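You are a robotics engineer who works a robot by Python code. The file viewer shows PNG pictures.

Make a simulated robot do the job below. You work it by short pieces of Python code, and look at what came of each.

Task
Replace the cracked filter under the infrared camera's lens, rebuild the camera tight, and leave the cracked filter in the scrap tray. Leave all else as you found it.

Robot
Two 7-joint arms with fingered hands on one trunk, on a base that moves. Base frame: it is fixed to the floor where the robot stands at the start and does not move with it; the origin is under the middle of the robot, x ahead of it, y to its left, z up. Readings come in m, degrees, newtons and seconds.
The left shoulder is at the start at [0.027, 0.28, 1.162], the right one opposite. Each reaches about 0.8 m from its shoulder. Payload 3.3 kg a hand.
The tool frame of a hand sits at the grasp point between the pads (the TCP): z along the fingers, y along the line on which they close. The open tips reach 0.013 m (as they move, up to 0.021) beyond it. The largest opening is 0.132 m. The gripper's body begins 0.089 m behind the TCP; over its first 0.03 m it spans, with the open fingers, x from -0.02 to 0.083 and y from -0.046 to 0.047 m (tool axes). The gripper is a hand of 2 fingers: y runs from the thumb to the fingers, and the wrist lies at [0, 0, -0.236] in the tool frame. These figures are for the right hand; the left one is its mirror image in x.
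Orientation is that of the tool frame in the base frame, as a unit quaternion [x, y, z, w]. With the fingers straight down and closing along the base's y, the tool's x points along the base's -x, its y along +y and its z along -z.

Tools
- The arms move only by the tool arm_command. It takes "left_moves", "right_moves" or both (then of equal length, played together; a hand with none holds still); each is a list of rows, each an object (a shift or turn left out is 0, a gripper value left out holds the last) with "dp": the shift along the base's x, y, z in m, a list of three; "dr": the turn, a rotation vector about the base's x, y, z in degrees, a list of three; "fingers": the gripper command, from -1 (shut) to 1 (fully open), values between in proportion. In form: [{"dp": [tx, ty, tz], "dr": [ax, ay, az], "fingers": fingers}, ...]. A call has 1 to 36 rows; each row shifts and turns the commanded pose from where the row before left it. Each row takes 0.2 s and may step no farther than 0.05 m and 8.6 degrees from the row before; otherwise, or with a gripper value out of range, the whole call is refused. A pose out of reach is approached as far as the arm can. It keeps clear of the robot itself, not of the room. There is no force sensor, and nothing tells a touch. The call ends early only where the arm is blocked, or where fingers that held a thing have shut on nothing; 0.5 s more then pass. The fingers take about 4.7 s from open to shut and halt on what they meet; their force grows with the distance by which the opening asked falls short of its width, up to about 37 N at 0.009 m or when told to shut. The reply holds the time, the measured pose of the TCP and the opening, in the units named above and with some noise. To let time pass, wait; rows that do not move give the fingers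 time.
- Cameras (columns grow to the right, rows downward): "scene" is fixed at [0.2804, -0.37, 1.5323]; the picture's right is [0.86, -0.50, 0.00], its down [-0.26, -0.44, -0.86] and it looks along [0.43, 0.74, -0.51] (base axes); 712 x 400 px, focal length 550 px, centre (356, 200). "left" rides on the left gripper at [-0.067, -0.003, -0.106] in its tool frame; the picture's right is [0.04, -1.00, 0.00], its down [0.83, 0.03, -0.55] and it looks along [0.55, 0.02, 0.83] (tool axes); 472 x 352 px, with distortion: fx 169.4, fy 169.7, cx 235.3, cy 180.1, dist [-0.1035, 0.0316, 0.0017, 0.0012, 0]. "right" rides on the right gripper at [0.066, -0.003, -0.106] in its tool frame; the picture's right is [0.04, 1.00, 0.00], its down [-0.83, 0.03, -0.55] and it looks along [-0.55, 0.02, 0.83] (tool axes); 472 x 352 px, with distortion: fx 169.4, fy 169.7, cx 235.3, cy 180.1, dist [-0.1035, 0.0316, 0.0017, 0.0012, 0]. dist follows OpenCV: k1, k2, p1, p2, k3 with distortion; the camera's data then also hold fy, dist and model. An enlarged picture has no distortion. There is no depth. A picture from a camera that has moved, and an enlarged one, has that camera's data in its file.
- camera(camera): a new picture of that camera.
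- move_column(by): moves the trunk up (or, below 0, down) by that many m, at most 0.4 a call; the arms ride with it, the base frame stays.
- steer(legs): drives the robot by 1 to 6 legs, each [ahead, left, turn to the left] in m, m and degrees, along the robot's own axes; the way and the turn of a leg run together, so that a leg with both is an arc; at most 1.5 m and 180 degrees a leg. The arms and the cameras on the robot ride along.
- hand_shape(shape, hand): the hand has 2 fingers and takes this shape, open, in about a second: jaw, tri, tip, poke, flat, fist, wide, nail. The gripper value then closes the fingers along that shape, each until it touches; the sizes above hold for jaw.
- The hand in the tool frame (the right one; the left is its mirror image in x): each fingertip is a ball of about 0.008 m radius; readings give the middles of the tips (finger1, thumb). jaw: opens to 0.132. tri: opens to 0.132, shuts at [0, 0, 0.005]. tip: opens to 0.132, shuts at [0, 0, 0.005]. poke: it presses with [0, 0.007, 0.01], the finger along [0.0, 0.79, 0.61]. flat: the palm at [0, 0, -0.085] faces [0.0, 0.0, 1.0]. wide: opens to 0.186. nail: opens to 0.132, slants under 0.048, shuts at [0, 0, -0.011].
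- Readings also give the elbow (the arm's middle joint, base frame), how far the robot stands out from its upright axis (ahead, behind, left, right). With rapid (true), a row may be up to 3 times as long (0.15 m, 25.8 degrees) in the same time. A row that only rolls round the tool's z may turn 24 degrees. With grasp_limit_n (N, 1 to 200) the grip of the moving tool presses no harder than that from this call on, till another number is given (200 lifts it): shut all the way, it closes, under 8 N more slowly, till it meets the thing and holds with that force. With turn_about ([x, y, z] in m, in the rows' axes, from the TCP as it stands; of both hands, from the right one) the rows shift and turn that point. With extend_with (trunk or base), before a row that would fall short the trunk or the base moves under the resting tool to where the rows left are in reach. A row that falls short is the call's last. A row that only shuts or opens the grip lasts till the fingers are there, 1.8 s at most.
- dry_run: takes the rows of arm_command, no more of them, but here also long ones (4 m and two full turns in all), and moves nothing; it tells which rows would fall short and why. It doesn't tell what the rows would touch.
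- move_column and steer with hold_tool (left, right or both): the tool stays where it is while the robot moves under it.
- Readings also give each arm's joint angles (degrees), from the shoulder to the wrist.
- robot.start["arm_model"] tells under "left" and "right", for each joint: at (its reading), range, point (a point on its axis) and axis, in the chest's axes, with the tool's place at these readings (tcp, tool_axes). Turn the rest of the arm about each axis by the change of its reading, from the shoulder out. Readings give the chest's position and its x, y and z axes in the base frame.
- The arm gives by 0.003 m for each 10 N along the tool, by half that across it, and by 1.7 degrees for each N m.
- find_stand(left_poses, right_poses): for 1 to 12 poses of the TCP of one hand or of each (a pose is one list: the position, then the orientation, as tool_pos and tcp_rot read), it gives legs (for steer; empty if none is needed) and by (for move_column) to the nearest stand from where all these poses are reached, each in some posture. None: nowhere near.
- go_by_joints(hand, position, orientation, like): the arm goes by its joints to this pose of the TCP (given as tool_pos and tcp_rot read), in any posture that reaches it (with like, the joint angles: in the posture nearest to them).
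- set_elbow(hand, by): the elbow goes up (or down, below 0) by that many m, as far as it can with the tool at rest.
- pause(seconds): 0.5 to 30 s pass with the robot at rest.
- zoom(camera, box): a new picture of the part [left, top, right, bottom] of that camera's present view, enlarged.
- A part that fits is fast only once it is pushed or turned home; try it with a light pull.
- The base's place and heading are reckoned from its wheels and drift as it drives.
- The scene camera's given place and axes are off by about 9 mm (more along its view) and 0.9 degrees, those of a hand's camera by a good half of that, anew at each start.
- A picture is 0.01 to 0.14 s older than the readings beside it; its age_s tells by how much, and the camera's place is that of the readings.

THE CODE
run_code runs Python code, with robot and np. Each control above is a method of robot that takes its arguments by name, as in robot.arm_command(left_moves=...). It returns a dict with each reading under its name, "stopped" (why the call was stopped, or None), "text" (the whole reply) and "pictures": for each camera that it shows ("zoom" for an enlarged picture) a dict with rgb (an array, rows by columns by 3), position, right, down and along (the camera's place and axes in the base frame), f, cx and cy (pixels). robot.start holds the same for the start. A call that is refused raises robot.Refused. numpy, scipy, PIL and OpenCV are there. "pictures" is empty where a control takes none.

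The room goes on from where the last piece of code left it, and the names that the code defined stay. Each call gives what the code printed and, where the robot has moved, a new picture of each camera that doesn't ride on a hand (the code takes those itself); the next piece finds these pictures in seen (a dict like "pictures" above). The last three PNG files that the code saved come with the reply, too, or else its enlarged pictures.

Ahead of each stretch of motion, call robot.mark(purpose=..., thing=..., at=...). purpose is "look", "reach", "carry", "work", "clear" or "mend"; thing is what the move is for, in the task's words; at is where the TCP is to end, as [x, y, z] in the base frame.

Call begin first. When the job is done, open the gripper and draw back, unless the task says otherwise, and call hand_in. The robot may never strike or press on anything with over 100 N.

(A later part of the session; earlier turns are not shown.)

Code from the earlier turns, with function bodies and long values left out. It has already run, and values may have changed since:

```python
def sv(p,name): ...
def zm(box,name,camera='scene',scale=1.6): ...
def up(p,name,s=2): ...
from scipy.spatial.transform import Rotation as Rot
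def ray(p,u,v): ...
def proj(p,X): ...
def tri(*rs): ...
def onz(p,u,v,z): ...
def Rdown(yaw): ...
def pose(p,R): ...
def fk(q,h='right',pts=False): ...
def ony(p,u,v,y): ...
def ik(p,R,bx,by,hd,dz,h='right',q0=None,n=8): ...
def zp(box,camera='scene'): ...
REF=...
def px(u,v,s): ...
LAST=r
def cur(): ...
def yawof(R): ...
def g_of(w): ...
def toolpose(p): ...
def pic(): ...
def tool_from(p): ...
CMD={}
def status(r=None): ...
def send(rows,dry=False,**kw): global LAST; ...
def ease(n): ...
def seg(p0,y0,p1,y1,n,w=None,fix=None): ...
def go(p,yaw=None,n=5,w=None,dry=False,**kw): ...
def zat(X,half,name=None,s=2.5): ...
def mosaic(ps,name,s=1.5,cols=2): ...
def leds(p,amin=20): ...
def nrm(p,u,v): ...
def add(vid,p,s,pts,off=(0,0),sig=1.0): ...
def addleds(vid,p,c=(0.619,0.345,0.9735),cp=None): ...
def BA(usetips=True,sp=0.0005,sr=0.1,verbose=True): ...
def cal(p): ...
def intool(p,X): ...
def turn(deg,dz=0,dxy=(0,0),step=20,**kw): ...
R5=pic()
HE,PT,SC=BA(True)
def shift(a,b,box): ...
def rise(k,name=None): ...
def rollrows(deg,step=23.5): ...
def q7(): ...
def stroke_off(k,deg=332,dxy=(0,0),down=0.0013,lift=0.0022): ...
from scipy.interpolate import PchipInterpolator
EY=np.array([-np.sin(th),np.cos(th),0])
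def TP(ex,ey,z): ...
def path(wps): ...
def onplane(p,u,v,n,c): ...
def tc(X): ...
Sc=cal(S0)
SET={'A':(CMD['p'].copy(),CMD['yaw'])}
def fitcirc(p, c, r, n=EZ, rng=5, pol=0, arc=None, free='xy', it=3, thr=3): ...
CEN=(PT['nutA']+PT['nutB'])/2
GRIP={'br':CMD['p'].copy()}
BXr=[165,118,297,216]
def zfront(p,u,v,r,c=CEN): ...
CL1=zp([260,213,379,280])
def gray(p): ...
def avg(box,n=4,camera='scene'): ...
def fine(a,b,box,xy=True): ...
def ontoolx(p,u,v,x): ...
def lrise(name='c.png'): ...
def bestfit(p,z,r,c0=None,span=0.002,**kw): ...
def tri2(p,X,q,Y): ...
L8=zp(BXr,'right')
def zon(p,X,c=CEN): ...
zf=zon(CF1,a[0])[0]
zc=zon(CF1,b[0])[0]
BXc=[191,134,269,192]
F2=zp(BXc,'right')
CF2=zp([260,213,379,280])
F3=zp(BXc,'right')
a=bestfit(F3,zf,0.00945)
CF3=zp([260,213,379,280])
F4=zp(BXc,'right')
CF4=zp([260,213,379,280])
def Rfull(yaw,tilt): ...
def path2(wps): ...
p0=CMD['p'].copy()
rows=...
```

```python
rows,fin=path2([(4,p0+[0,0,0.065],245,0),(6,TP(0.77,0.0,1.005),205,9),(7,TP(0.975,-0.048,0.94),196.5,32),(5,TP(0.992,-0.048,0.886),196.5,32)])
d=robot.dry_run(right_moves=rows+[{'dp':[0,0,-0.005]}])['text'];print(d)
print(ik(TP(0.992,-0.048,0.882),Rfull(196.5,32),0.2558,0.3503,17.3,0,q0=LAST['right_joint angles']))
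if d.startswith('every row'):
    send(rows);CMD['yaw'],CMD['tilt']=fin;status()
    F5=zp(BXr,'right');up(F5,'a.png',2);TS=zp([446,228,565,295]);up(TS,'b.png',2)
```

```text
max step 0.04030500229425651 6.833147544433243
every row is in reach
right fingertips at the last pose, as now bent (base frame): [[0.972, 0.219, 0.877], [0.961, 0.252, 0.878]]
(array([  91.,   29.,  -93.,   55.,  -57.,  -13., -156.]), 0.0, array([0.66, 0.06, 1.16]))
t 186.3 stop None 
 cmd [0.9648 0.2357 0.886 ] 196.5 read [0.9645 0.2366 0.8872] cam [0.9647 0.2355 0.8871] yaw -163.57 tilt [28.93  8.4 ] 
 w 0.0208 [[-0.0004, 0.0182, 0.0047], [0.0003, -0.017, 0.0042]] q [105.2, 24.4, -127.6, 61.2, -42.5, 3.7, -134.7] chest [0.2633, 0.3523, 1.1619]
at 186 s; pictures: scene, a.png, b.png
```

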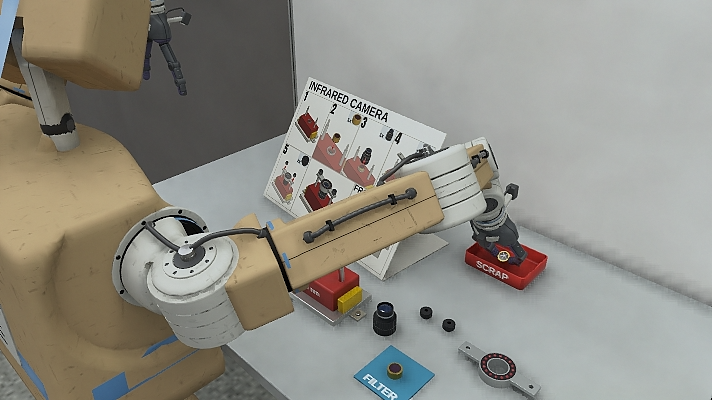

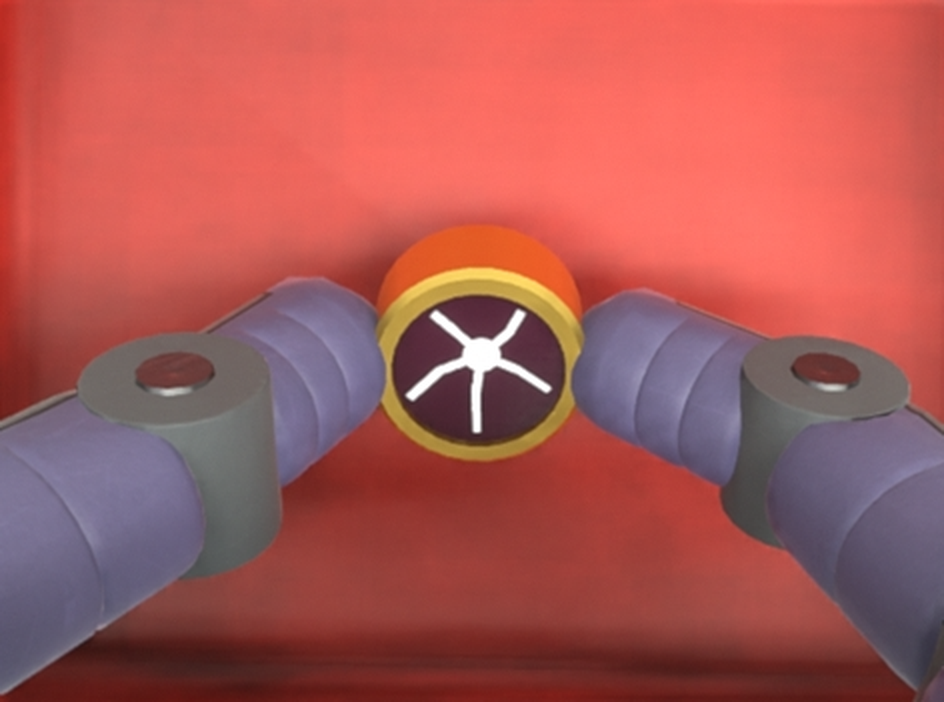

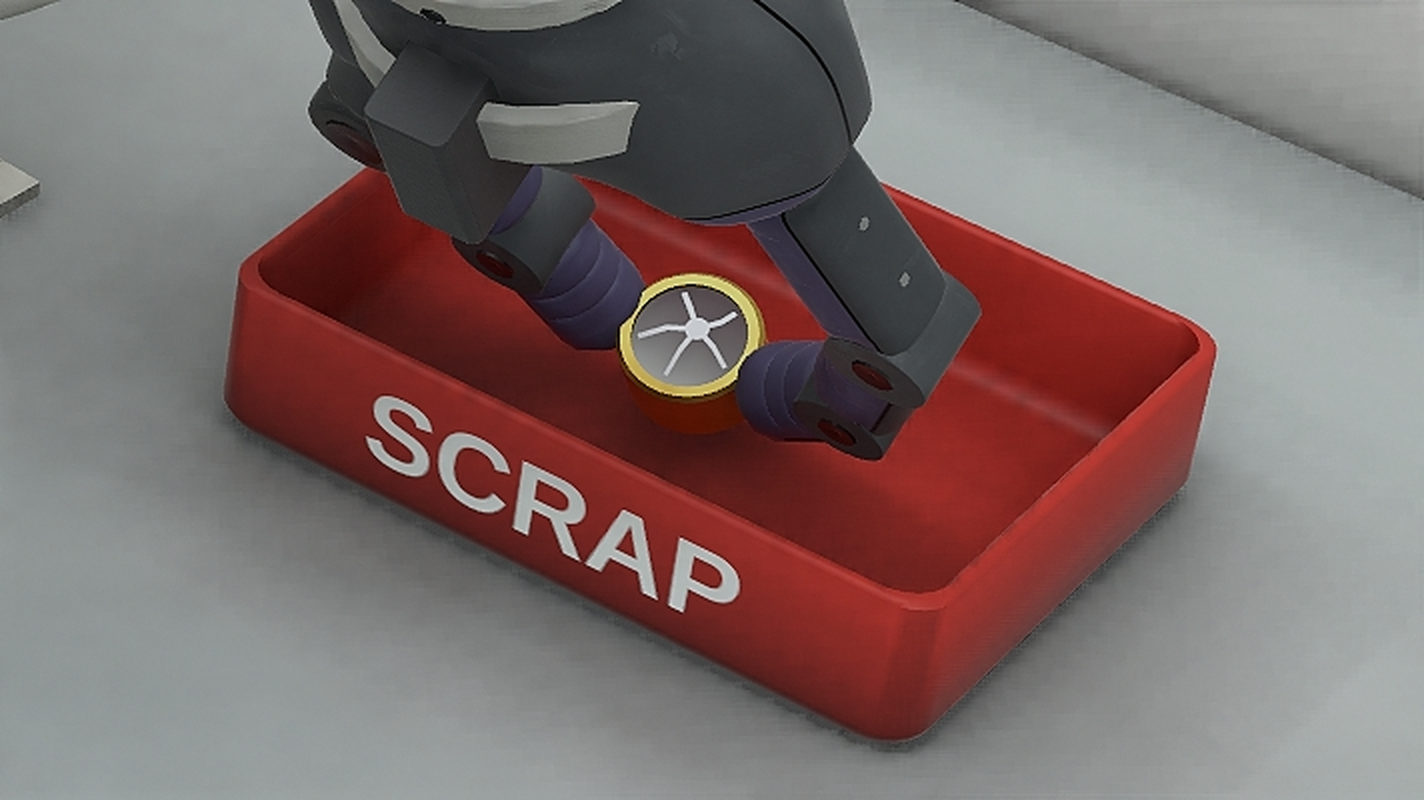

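```python
go(CMD['p']+[0,0,-0.006],n=2)
robot.mark(purpose='clear',thing='cracked filter',at=[float(x) for x in CMD['p']])
send([{'fingers':g_of(0.038)}]);TS2=zp([446,228,565,295]);up(TS2,'b.png',1.5)
pN=np.array([0.6309,0.1132,0.877])
robot.mark(purpose='reach',thing='new filter',at=[float(x) for x in pN])
rows,fin=path2([(3,TP(0.97,-0.048,0.935),196.5,32),(10,TP(0.665,-0.069,0.945),200,2),(3,pN+[0,0,0.03],200,0),(5,pN,200,0)])
d=robot.dry_run(right_moves=rows)['text'];print(d)
if d.startswith('every row'):
    send(rows);CMD['yaw'],CMD['tilt']=fin;status()
    G1=zp(BXc,'right');up(G1,'a.png',2);GS=zp([335,333,454,400]);up(GS,'c.png',1.5)
    a=bestfit(G1,0.8755,0.00945);print(a,a[0]-tool_from(G1)[0],intool(G1,a[0]))
```

```text
max step 0.03969513132047331 3.0203430288591955
every row is in reach
right fingertips at the last pose, as now bent (base frame): [[0.64, 0.087, 0.872], [0.621, 0.139, 0.873]]
t 192.5 stop None 
 cmd [0.6309 0.1132 0.877 ] 200 read [0.6297 0.1122 0.8779] cam [0.6301 0.1112 0.8771] yaw -159.76 tilt [0.11 0.15] 
 w 0.039 [[0.0, 0.0273, 0.0052], [-0.0003, -0.0275, 0.0037]] q [126.2, 54.6, -129.2, 133.9, -69.5, 6.5, -109.1] chest [0.2626, 0.3516, 1.1619]
(array([0.6297, 0.1129, 0.8755]), np.float64(0.00952977404491686), 90, 90) [-0.0004  0.0017 -0.0016] [ 0.0002 -0.0017  0.0016]
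at 192 s; pictures: scene, b.png, a.png, c.png
```

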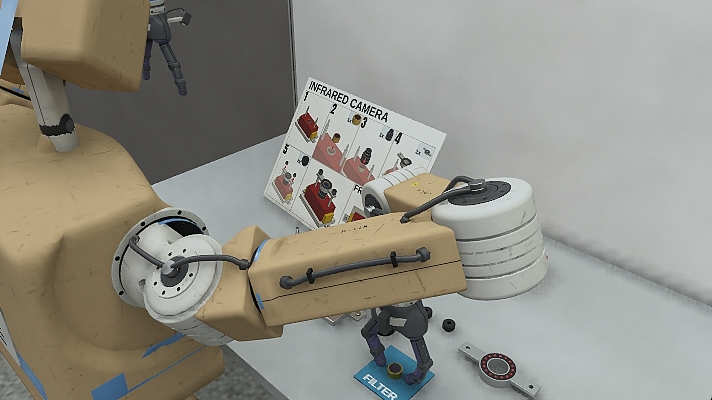

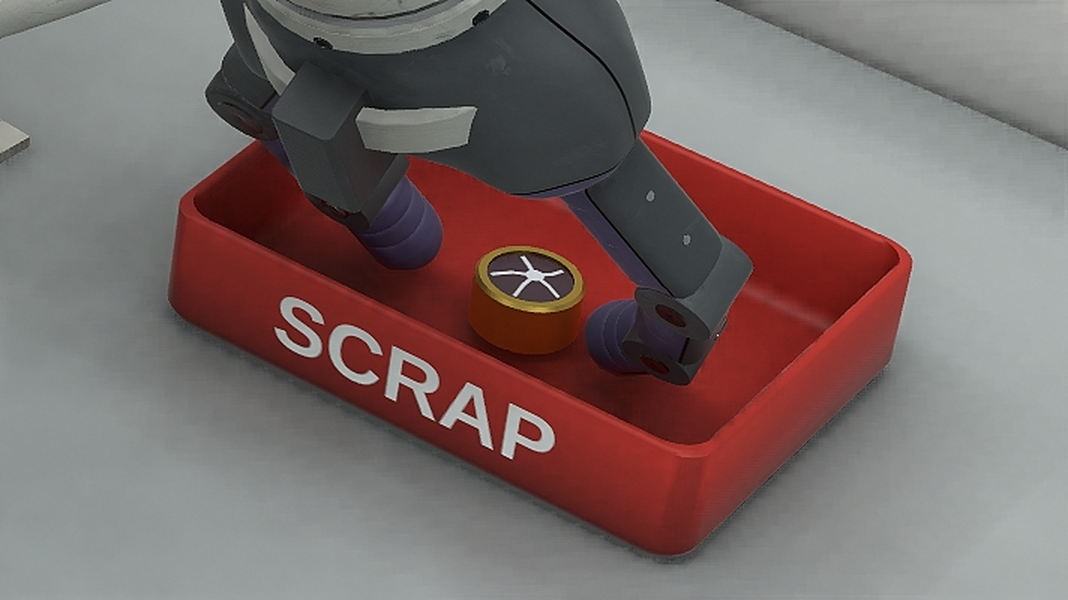

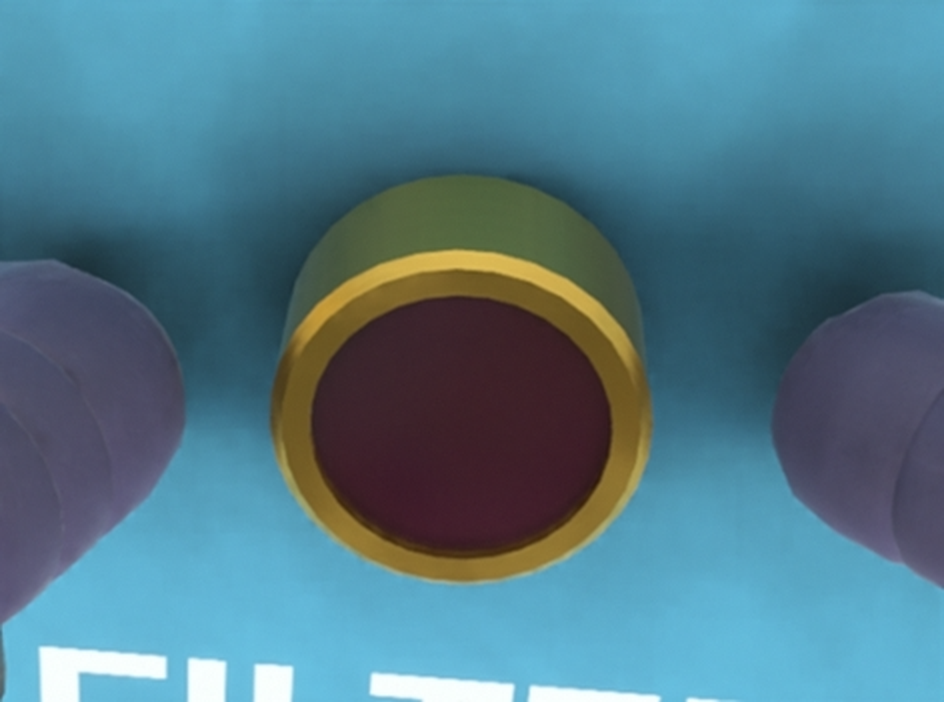

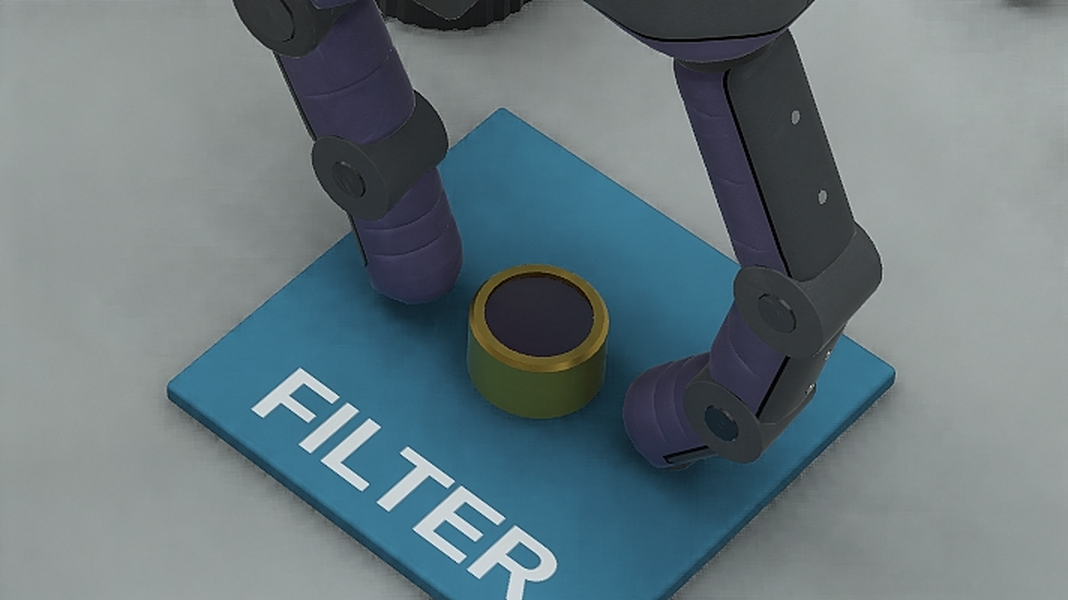

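```python
send([{'dp':[0.0,0.0008,0.0],'fingers':-1},{'fingers':-1},{},{}],grasp_limit_n=10);status()
G2=zp(BXc,'right');a=bestfit(G2,0.8755,0.00945);print(a,intool(G2,a[0]));GS2=zp([335,333,454,400])
if 0.018<LAST['right_gripper_width']<0.025:
    p0=CMD['p'].copy();pF=np.array([0.6212,0.3499,0.942])
    robot.mark(purpose='carry',thing='new filter',at=[0.6212,0.3499,0.933])
    rows=path([(3,p0+[0,0,0.045],205),(4,np.r_[(p0*0.78+pF*0.22)[:2],1.0],230),(5,np.r_[(p0*0.06+pF*0.94)[:2],1.012],262),(3,pF+[0,0,0.028],270),(4,pF,270),(2,pF,270)])
    send(rows);status()
    G3=zp(BXc,'right');CG3=zp([260,213,379,280]);mosaic([G2,G3],'a.png');up(CG3,'c.png')
```

```text
t 194.4 stop None 
 cmd [0.6309 0.114  0.877 ] 200.0 read [0.6293 0.1123 0.8775] cam [0.6295 0.1113 0.8768] yaw -159.75 tilt [0.03 0.24] 
 w 0.0223 [[0.0002, 0.0181, 0.0042], [0.0, -0.0163, 0.0037]] q [126.2, 54.8, -129.2, 133.9, -69.4, 6.5, -109.2] chest [0.2626, 0.3517, 1.1619]
(array([0.6302, 0.1111, 0.8755]), np.float64(0.009547386811172062), 90, 90) [0.0006 0.0004 0.0013]
t 199.3 stop None 
 cmd [0.6212 0.3499 0.942 ] 270.0 read [0.6199 0.3477 0.9418] cam [0.6208 0.3491 0.9408] yaw -89.85 tilt [-0.03  0.04] 
 w 0.0222 [[0.0002, 0.0181, 0.0042], [0.0, -0.0163, 0.0037]] q [128.1, 7.7, -117.5, 108.3, -57.9, 27.2, -153.1] chest [0.2624, 0.3538, 1.163]
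at 199 s; pictures: scene, a.png, c.png
```

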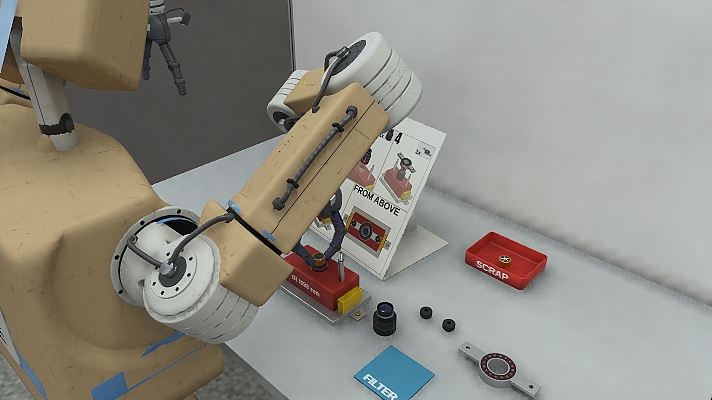

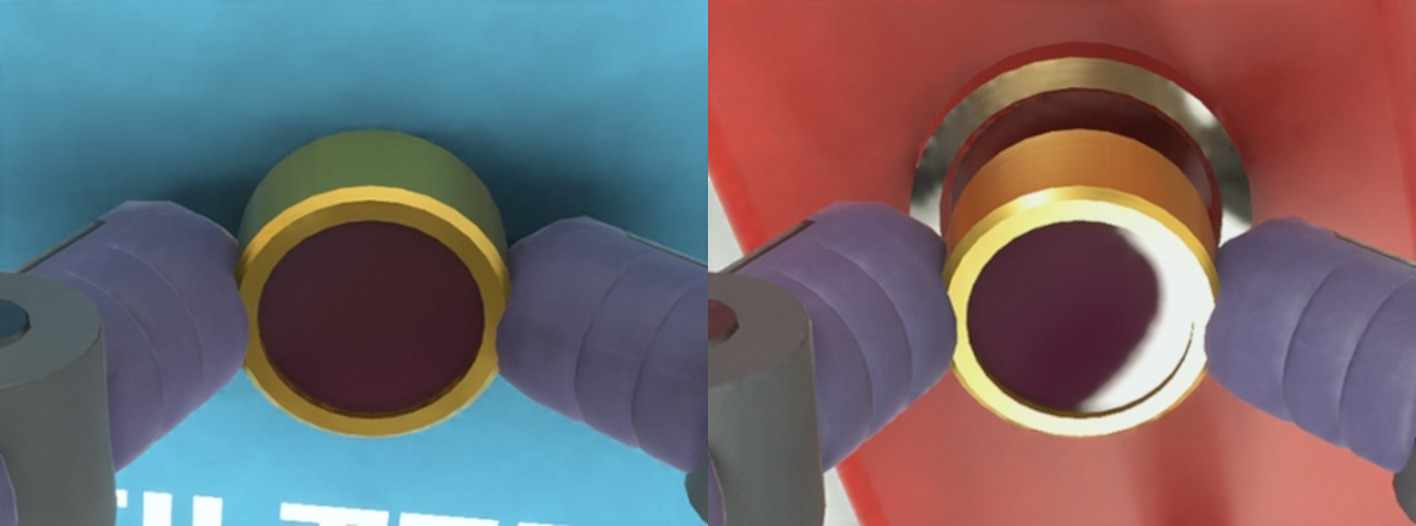

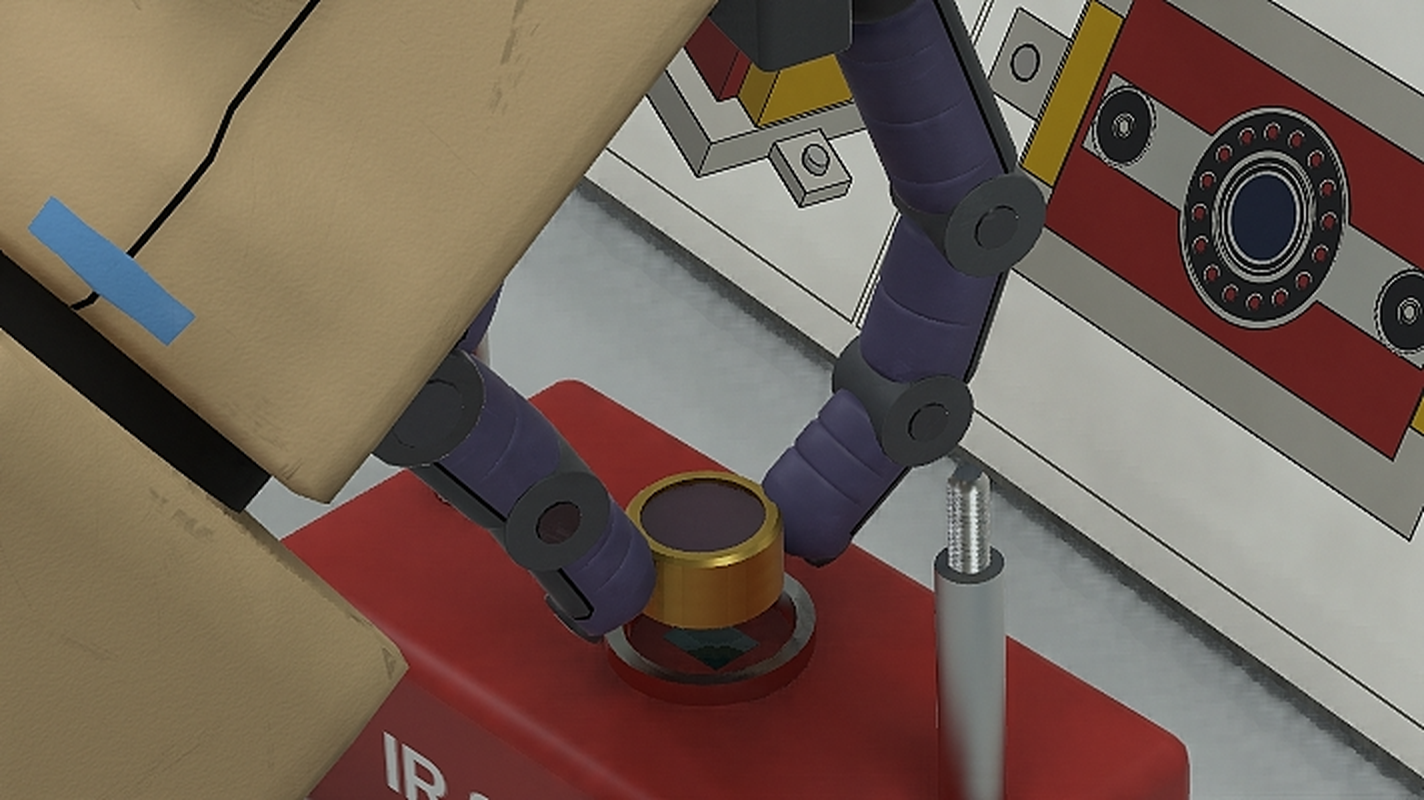

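```python
def shifted(p,d): q=dict(p);q['position']=np.array(p['position'])+d;return q
b=bestfit(G3,zc,0.016,c0=CEN,arc=(0,180));print('collar',b)
b2=bestfit(G3,zc,0.0132,c0=CEN,arc=(10,170));print('collar in',b2)
G3c=shifted(G3,np.r_[(CEN-b[0])[:2],0])
a=bestfit(G3c,0.940,0.00945);s=bestfit(CG3,0.940,0.00945,c0=CEN);print(a,s)
X,e=tri2(G3c,a[0],CG3,s[0]);print('top',X,e,(X-CEN)[:2]*1000)
a=bestfit(G3c,X[2]-0.012,0.012,arc=(25,155),free='xy');s=bestfit(CG3,X[2]-0.012,0.012,c0=CEN,arc=(200,310),free='xy');print(a,s)
Y,e=tri2(G3c,a[0],CG3,s[0]);print('bottom',Y,e,(Y-CEN)[:2]*1000)
```

```text
collar (array([0.6212, 0.3503, 0.9213]), np.float64(0.01596062457621192), 60, 60)
collar in (array([0.6209, 0.3507, 0.9213]), np.float64(0.012680900181706405), 41, 54)
(array([0.6206, 0.3493, 0.94  ]), np.float64(0.009487428166530506), 68, 90) (array([0.6208, 0.3511, 0.94  ]), np.float64(0.009416312201453749), 86, 90)
top [0.6204 0.3499 0.941 ] [0.00018722510980859246, 0.0001872251098085373] [-0.1471  0.3066]
(array([0.6206, 0.35  , 0.929 ]), 0.012, 44, 44) (array([0.6201, 0.3496, 0.929 ]), 0.012, 35, 37)
bottom [0.6204 0.3499 0.9287] [0.00015138411580620483, 0.0001513841158061564] [-0.1578  0.2811]
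at 199 s; pictures: none, as the robot has not moved
```

```python
go(CMD['p']+[0.0001,-0.0002,-0.0102],n=5);status()
G4=zp(BXc,'right');CG4=zp([260,213,379,280])
s=bestfit(CG4,zf,0.00945,c0=CEN);print(s,zon(CG4,s[0]))
if zon(CG4,s[0])[0]<0.9325:
    robot.mark(purpose='clear',thing='new filter',at=[float(x) for x in CMD['p']])
    send([{'fingers':g_of(0.042)}]);status()
G5=zp(BXc,'right');CG5=zp([260,213,379,280]);mosaic([G4,G5],'a.png');up(CG5,'c.png')
s=bestfit(CG5,zf,0.00945,c0=CEN);print(s,zon(CG5,s[0]))
print(bestfit(G5,zf,0.00945,c0=CEN),bestfit(G5,zc,0.016,c0=CEN,arc=(-20,200)))
```

```text
t 200.7 stop None 
 cmd [0.6213 0.3497 0.9318] 270.0 read [0.6189 0.35   0.9326] cam [0.6209 0.3493 0.9326] yaw -90.00 tilt [ 0.01 -0.02] 
 w 0.0223 [[0.0002, 0.0181, 0.0042], [0.0, -0.0163, 0.0037]] q [127.0, 7.3, -118.0, 108.1, -57.5, 25.9, -153.0] chest [0.2621, 0.3536, 1.1631]
(array([0.622 , 0.353 , 0.9304]), np.float64(0.009370176019066888), 81, 90) (np.float64(0.9331497791407579), array([-0.0002,  0.0001]))
(array([0.622 , 0.353 , 0.9304]), np.float64(0.00936858064896087), 82, 90) (np.float64(0.9331570307623809), array([-0.0002,  0.0001]))
(array([0.6213, 0.3491, 0.9304]), np.float64(0.009697903388564084), 77, 90) (array([0.621 , 0.3499, 0.9213]), np.float64(0.015899719718590367), 50, 74)
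at 201 s; pictures: scene, a.png, c.png
```

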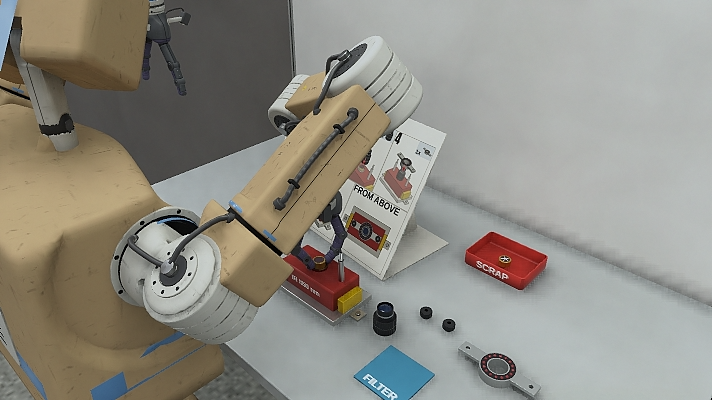

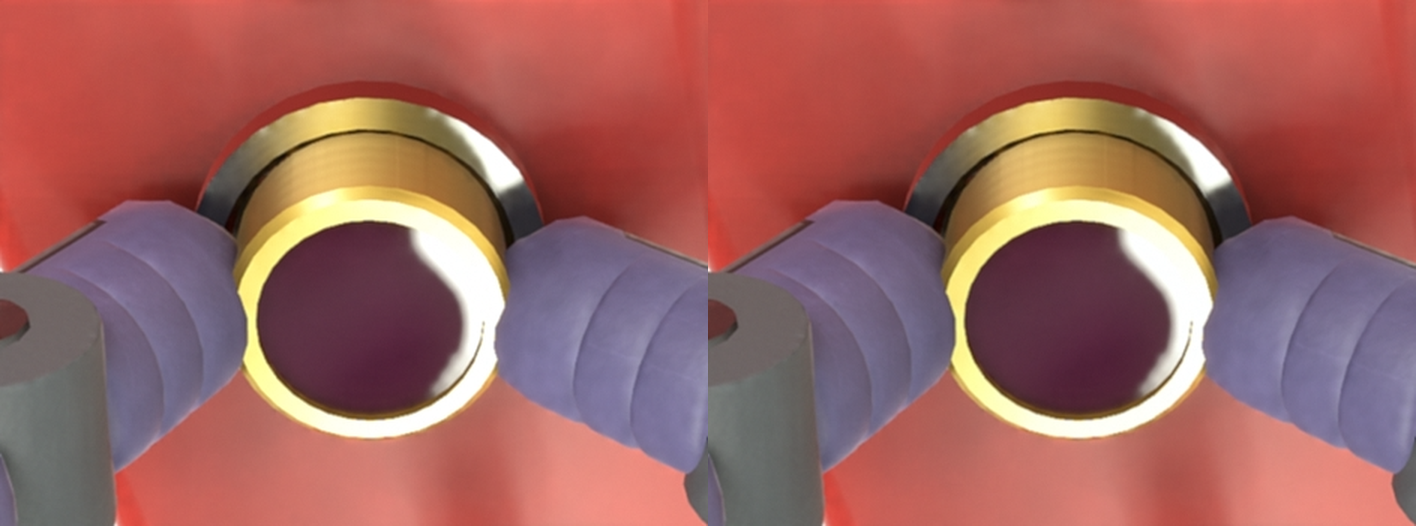

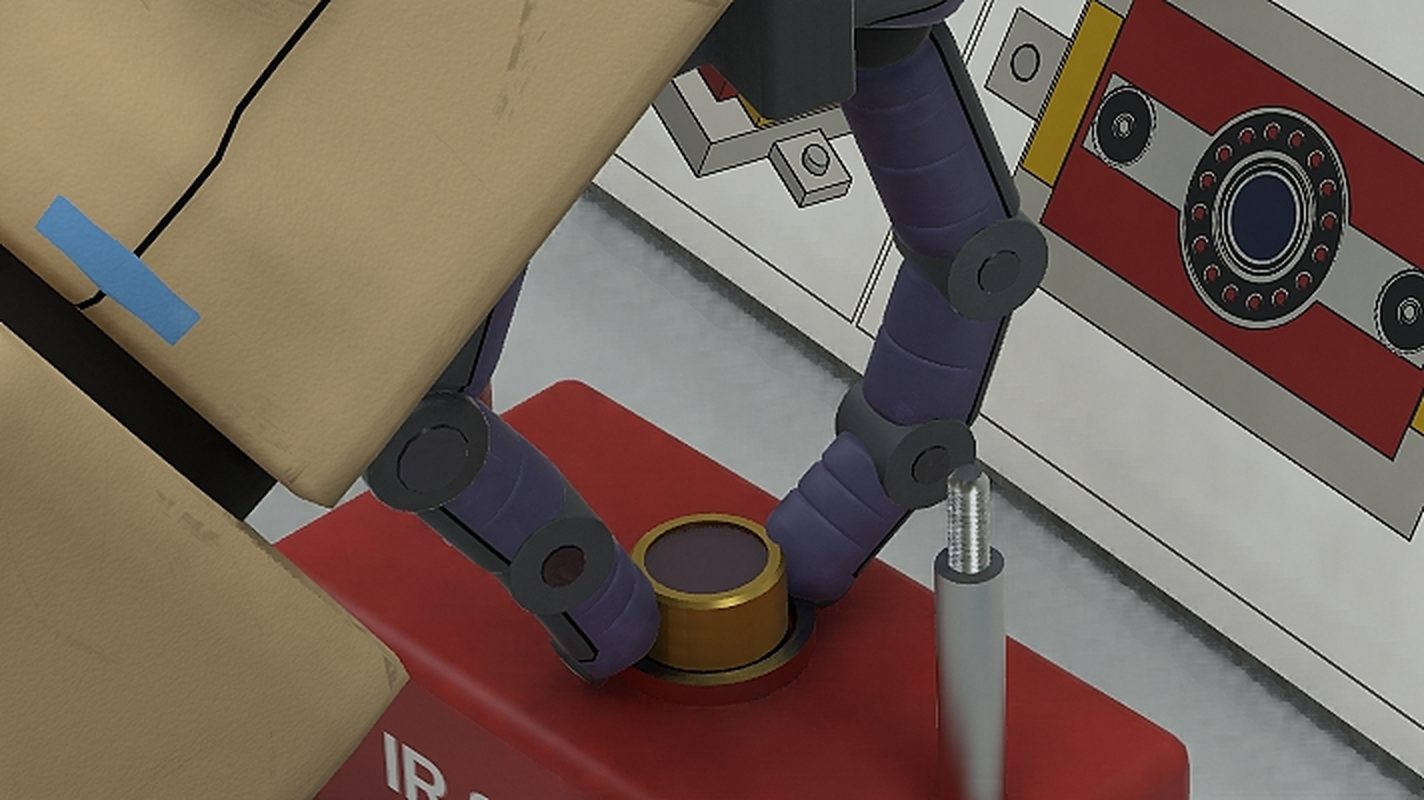

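```python
robot.mark(purpose='clear',thing='new filter',at=[float(x) for x in CMD['p']])
send([{'fingers':g_of(0.042)}]);status()
G5=zp(BXc,'right');CG5=zp([260,213,379,280]);mosaic([G4,G5],'a.png');up(CG5,'c.png')
s=bestfit(CG5,zf,0.00945,c0=CEN);print(s,zon(CG5,s[0]))
print(bestfit(G5,zf,0.00945,c0=CEN),bestfit(G5,zc,0.016,c0=CEN,arc=(-20,200)))
```

```text
t 201.7 stop None 
 cmd [0.6213 0.3497 0.9318] 270.0 read [0.6206 0.349  0.9332] cam [0.6203 0.3501 0.9317] yaw -89.94 tilt [-0.04 -0.15] 
 w 0.0427 [[0.0001, 0.0288, 0.0049], [0.0005, -0.0301, 0.0038]] q [126.9, 7.3, -118.1, 108.1, -57.5, 25.8, -153.0] chest [0.2623, 0.3538, 1.163]
(array([0.6205, 0.3496, 0.9304]), np.float64(0.009432659001342191), 89, 90) (np.float64(0.9303605864114239), array([-0.,  0.]))
(array([0.6203, 0.3501, 0.9304]), np.float64(0.009452642659076225), 80, 90) (array([0.6203, 0.3501, 0.9213]), np.float64(0.016078256624232592), 74, 74)
at 202 s; pictures: scene, a.png, c.png
```

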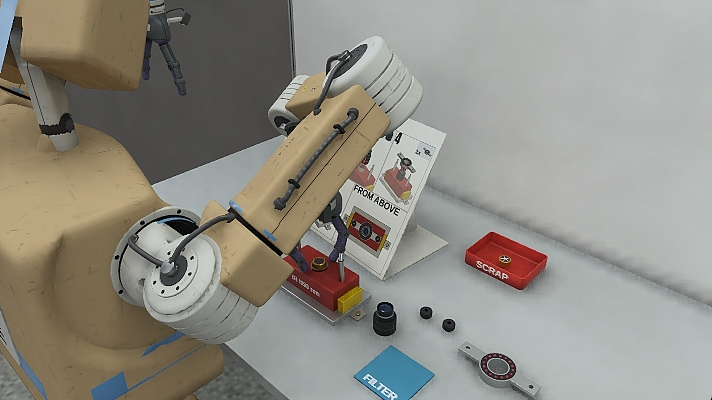

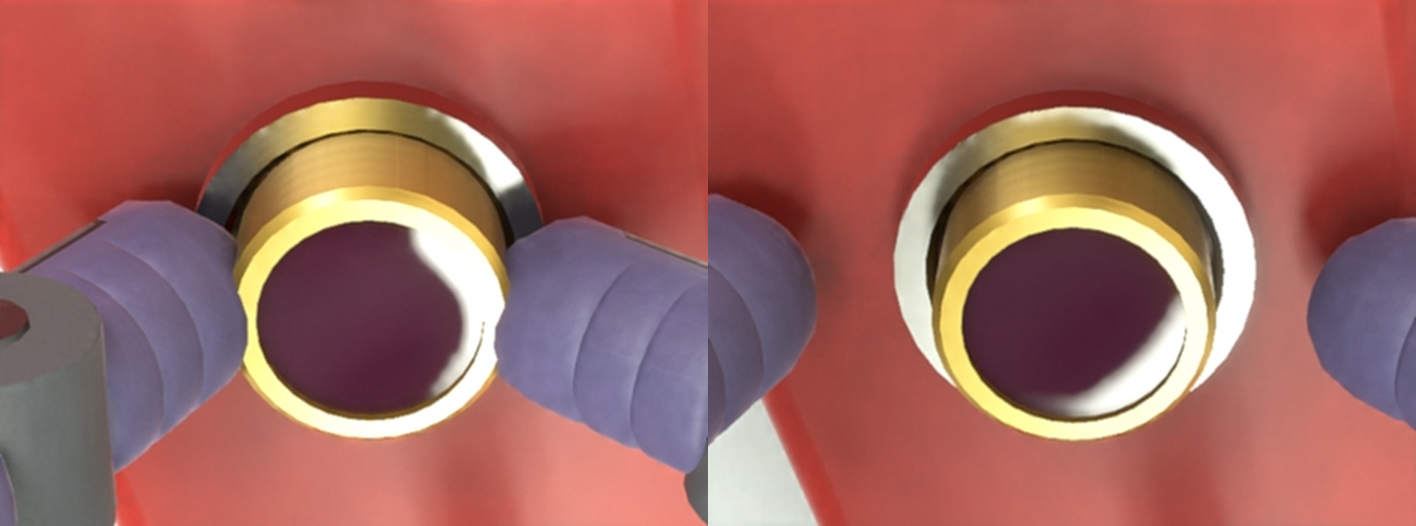

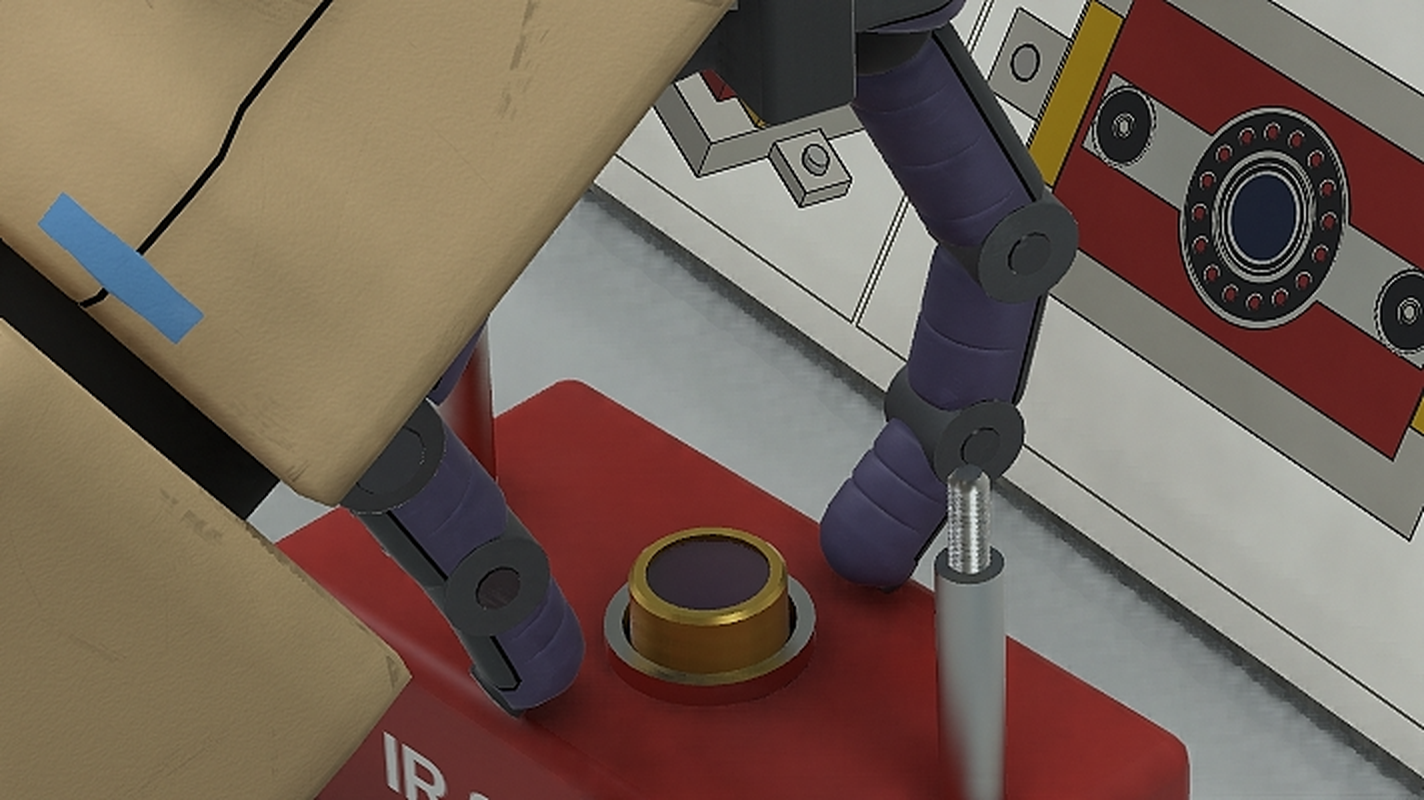

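```python
pL=SET['lens'][0]+[-0.0003,0,0.0012];p0=CMD['p'].copy()
robot.mark(purpose='reach',thing='lens',at=[float(x) for x in pL])
rows=path([(3,p0+[0,0,0.068],264),(5,np.r_[(p0*0.12+pL*0.88)[:2],1.005],246),(3,pL+[0,0,0.035],240),(5,pL,240)])
send(rows);status()
L9=zp(BXr,'right');mosaic([L8,L9],'a.png')
a=bestfit(L9,0.907,0.0119);print(a,a[0]-tool_from(L9)[0],intool(L9,a[0]))
```

```text
t 205.8 stop None 
 cmd [0.6734 0.2079 0.903 ] 240.0 read [0.6727 0.2072 0.905 ] cam [0.6723 0.2067 0.9042] yaw -119.92 tilt [-0.47 -0.1 ] 
 w 0.0427 [[0.0001, 0.0288, 0.0049], [0.0005, -0.0301, 0.0038]] q [125.5, 32.9, -127.1, 117.0, -62.1, 17.2, -143.6] chest [0.2638, 0.3523, 1.1611]
(array([0.6709, 0.207 , 0.907 ]), np.float64(0.012074810567001283), 90, 90) [-0.0014  0.0003  0.0028] [-0.0004 -0.0014 -0.0028]
at 206 s; pictures: scene, a.png
```

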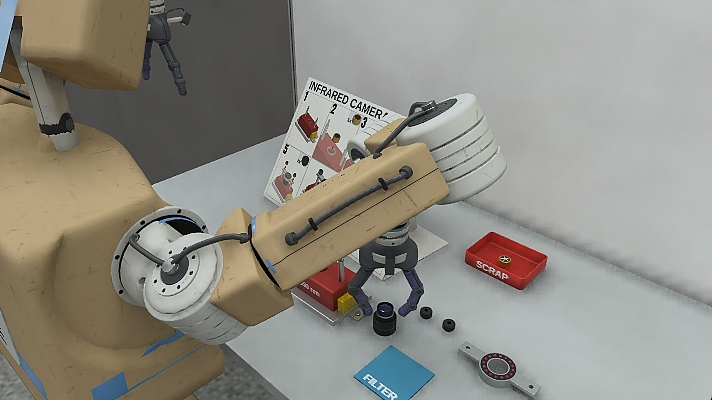

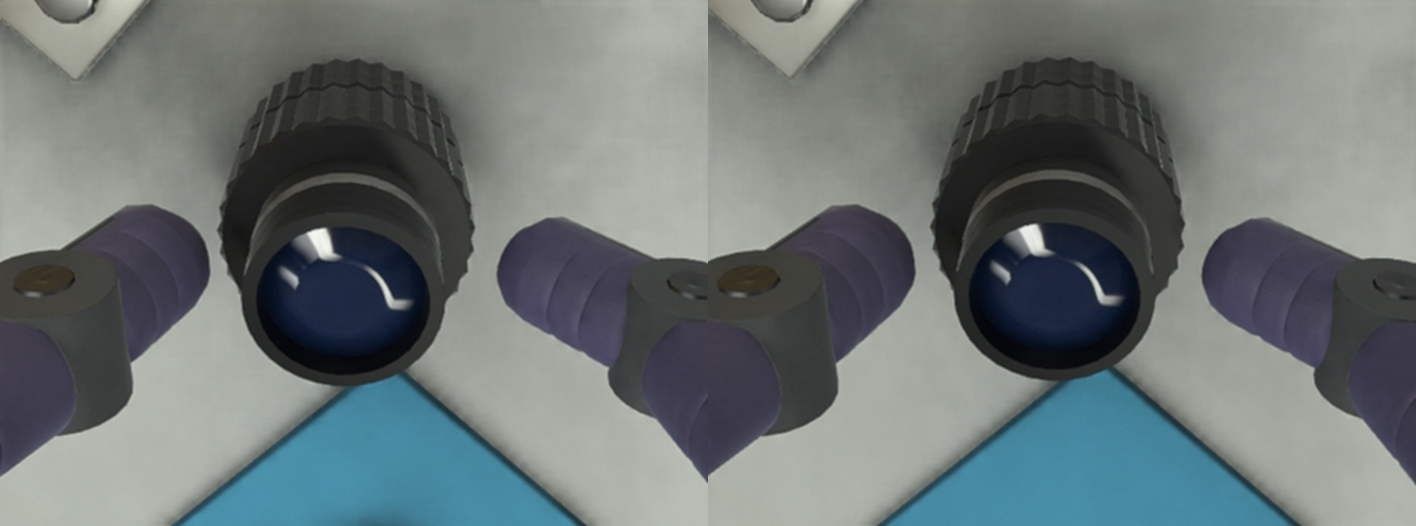

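```python
send([{'dp':[-0.0005,0.0002,0.0005],'fingers':-1},{'fingers':-1},{},{}],grasp_limit_n=20);status()
L10=zp(BXr,'right')
if 0.02<LAST['right_gripper_width']<0.029:
    p0=CMD['p'].copy();pF=np.array([0.6214,0.3499,0.981])
    robot.mark(purpose='carry',thing='lens',at=[0.6214,0.3499,0.965])
    rows=path([(3,p0+[0,0,0.05],246),(4,np.r_[(p0*0.85+pF*0.15)[:2],1.04],262),(5,np.r_[(p0*0.04+pF*0.96)[:2],1.04],280),(3,pF+[0,0,0.014],284),(3,pF,284),(2,pF,284)])
    send(rows);status()
    L11=zp(BXr,'right');CL11=zp([260,213,379,280]);mosaic([L10,L11],'a.png');up(CL11,'c.png')
```

```text
t 207.8 stop None 
 cmd [0.6729 0.2081 0.9035] 240.0 read [0.6728 0.2071 0.9053] cam [0.6725 0.2066 0.9044] yaw -119.91 tilt [-0.37 -0.14] 
 w 0.0237 [[0.0001, 0.0202, 0.006], [0.0005, -0.0201, 0.0044]] q [125.6, 32.8, -127.1, 117.1, -62.2, 17.2, -143.5] chest [0.2638, 0.3522, 1.1611]
t 212.5 stop None 
 cmd [0.6214 0.3499 0.981 ] 284.0 read [0.6204 0.3488 0.9812] cam [0.6208 0.3499 0.9805] yaw -76.03 tilt [ 0.06 -0.15] 
 w 0.0225 [[0.0001, 0.0202, 0.006], [-0.0001, -0.0193, 0.005]] q [133.6, 8.1, -116.2, 106.7, -59.3, 33.8, -168.4] chest [0.263, 0.3532, 1.1621]
at 213 s; pictures: scene, a.png, c.png
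```

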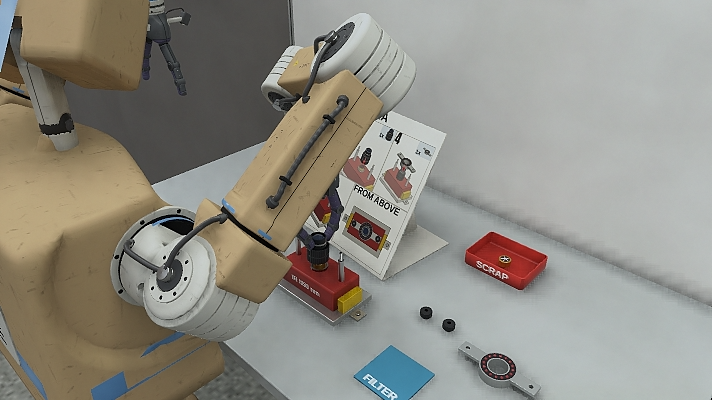

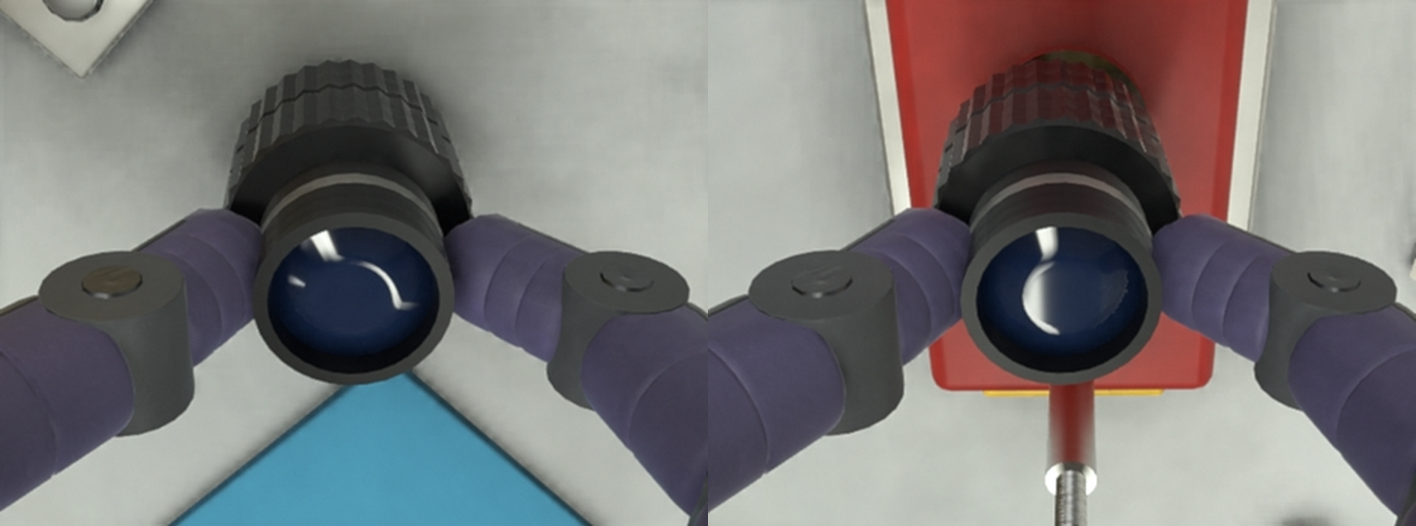

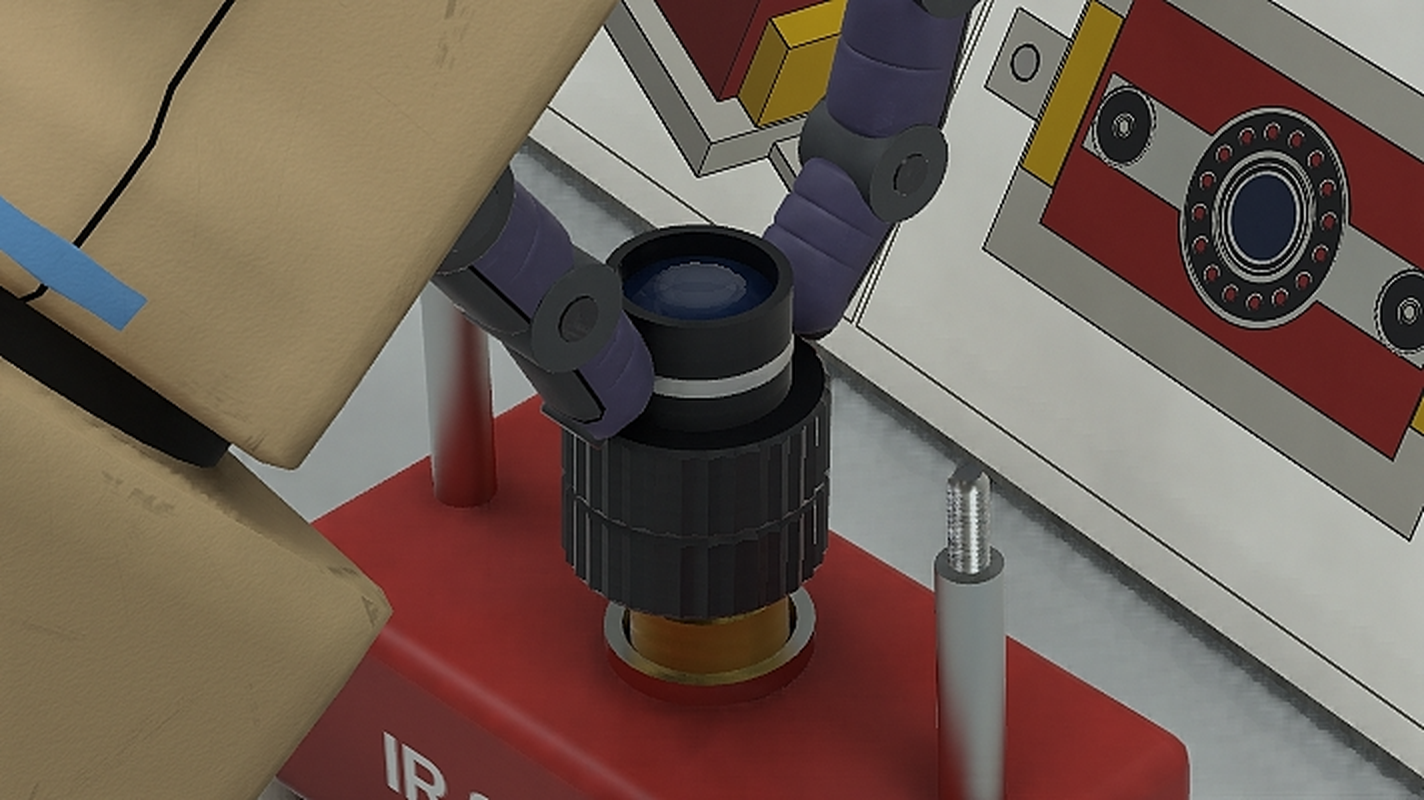

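```python
SA=zat(PT['nutA']-[0,0,0.01],39);SB=zat(PT['nutB']-[0,0,0.01],39);LB=zp([191,112,269,170],'right');mosaic([SA,SB,LB],'a.png')
def postc(p,k,**kw):
    return bestfit(p,0.9613,0.005,c0=PT['nut'+k],span=0.0008,**kw)
a=postc(SA,'A');print(a,a[0]-PT['nutA'])
b=bestfit(SB,0.9777,0.002,c0=PT['nutB'],span=0.0008,rng=4);print(b,b[0]-PT['nutB'])
dd=np.r_[(PT['nutA']-a[0])[:2],0]
Lc=shifted(L11,dd);LBc=shifted(LB,dd)
a=bestfit(Lc,0.985,0.0119);s=bestfit(CL11,0.985,0.0119,c0=CEN);print(a,s)
X,e=tri2(Lc,a[0],CL11,s[0]);print('top',X,e,(X-CEN)[:2]*1000)
a=bestfit(LBc,X[2]-0.047,0.0196,arc=(40,170),free='xy');s=bestfit(CL11,X[2]-0.047,0.0196,c0=CEN,arc=(170,320),free='xy');print(a,s)
Y,e=tri2(LBc,a[0],CL11,s[0]);print('bottom',Y,e,(Y-CEN)[:2]*1000)
s=bestfit(CL1,0.9655,0.0119,c0=CEN);print('ref top',s,zon(CL1,s[0]))
s=bestfit(CL1,0.9185,0.0196,c0=CEN,arc=(170,320),free='xy');print('ref bottom',s,zon(CL1,s[0]))
```

```text
(array([0.6048, 0.4046, 0.9613]), np.float64(0.005063814731764791), 90, 90) [ 0.0002  0.0011 -0.0211]
(array([0.6364, 0.2971, 0.9777]), np.float64(0.002020709928806679), 90, 90) [-0.0002  0.0014 -0.0047]
(array([0.6202, 0.3486, 0.985 ]), np.float64(0.011932335214556045), 79, 90) (array([0.6216, 0.3497, 0.985 ]), np.float64(0.012258928469548173), 51, 90)
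top [0.6207 0.3488 0.9856] [0.000521844117778892, 0.0005218441177790006] [ 0.0743 -0.8012]
(array([0.6181, 0.3488, 0.9386]), 0.0196, 27, 44) (array([0.6186, 0.3476, 0.9386]), 0.0196, 25, 50)
bottom [0.6185 0.3484 0.938 ] [0.00038526875305807344, 0.0003852687530579097] [-2.057  -1.2023]
ref top (array([0.6207, 0.3497, 0.9655]), np.float64(0.011925090412368817), 77, 90) (np.float64(0.9656194310810631), array([ 0., -0.]))
ref bottom (array([0.6204, 0.3489, 0.9185]), 0.0196, 39, 50) (np.float64(0.9179477574898259), array([ 0.0001, -0.0001]))
at 213 s; pictures: a.png
```

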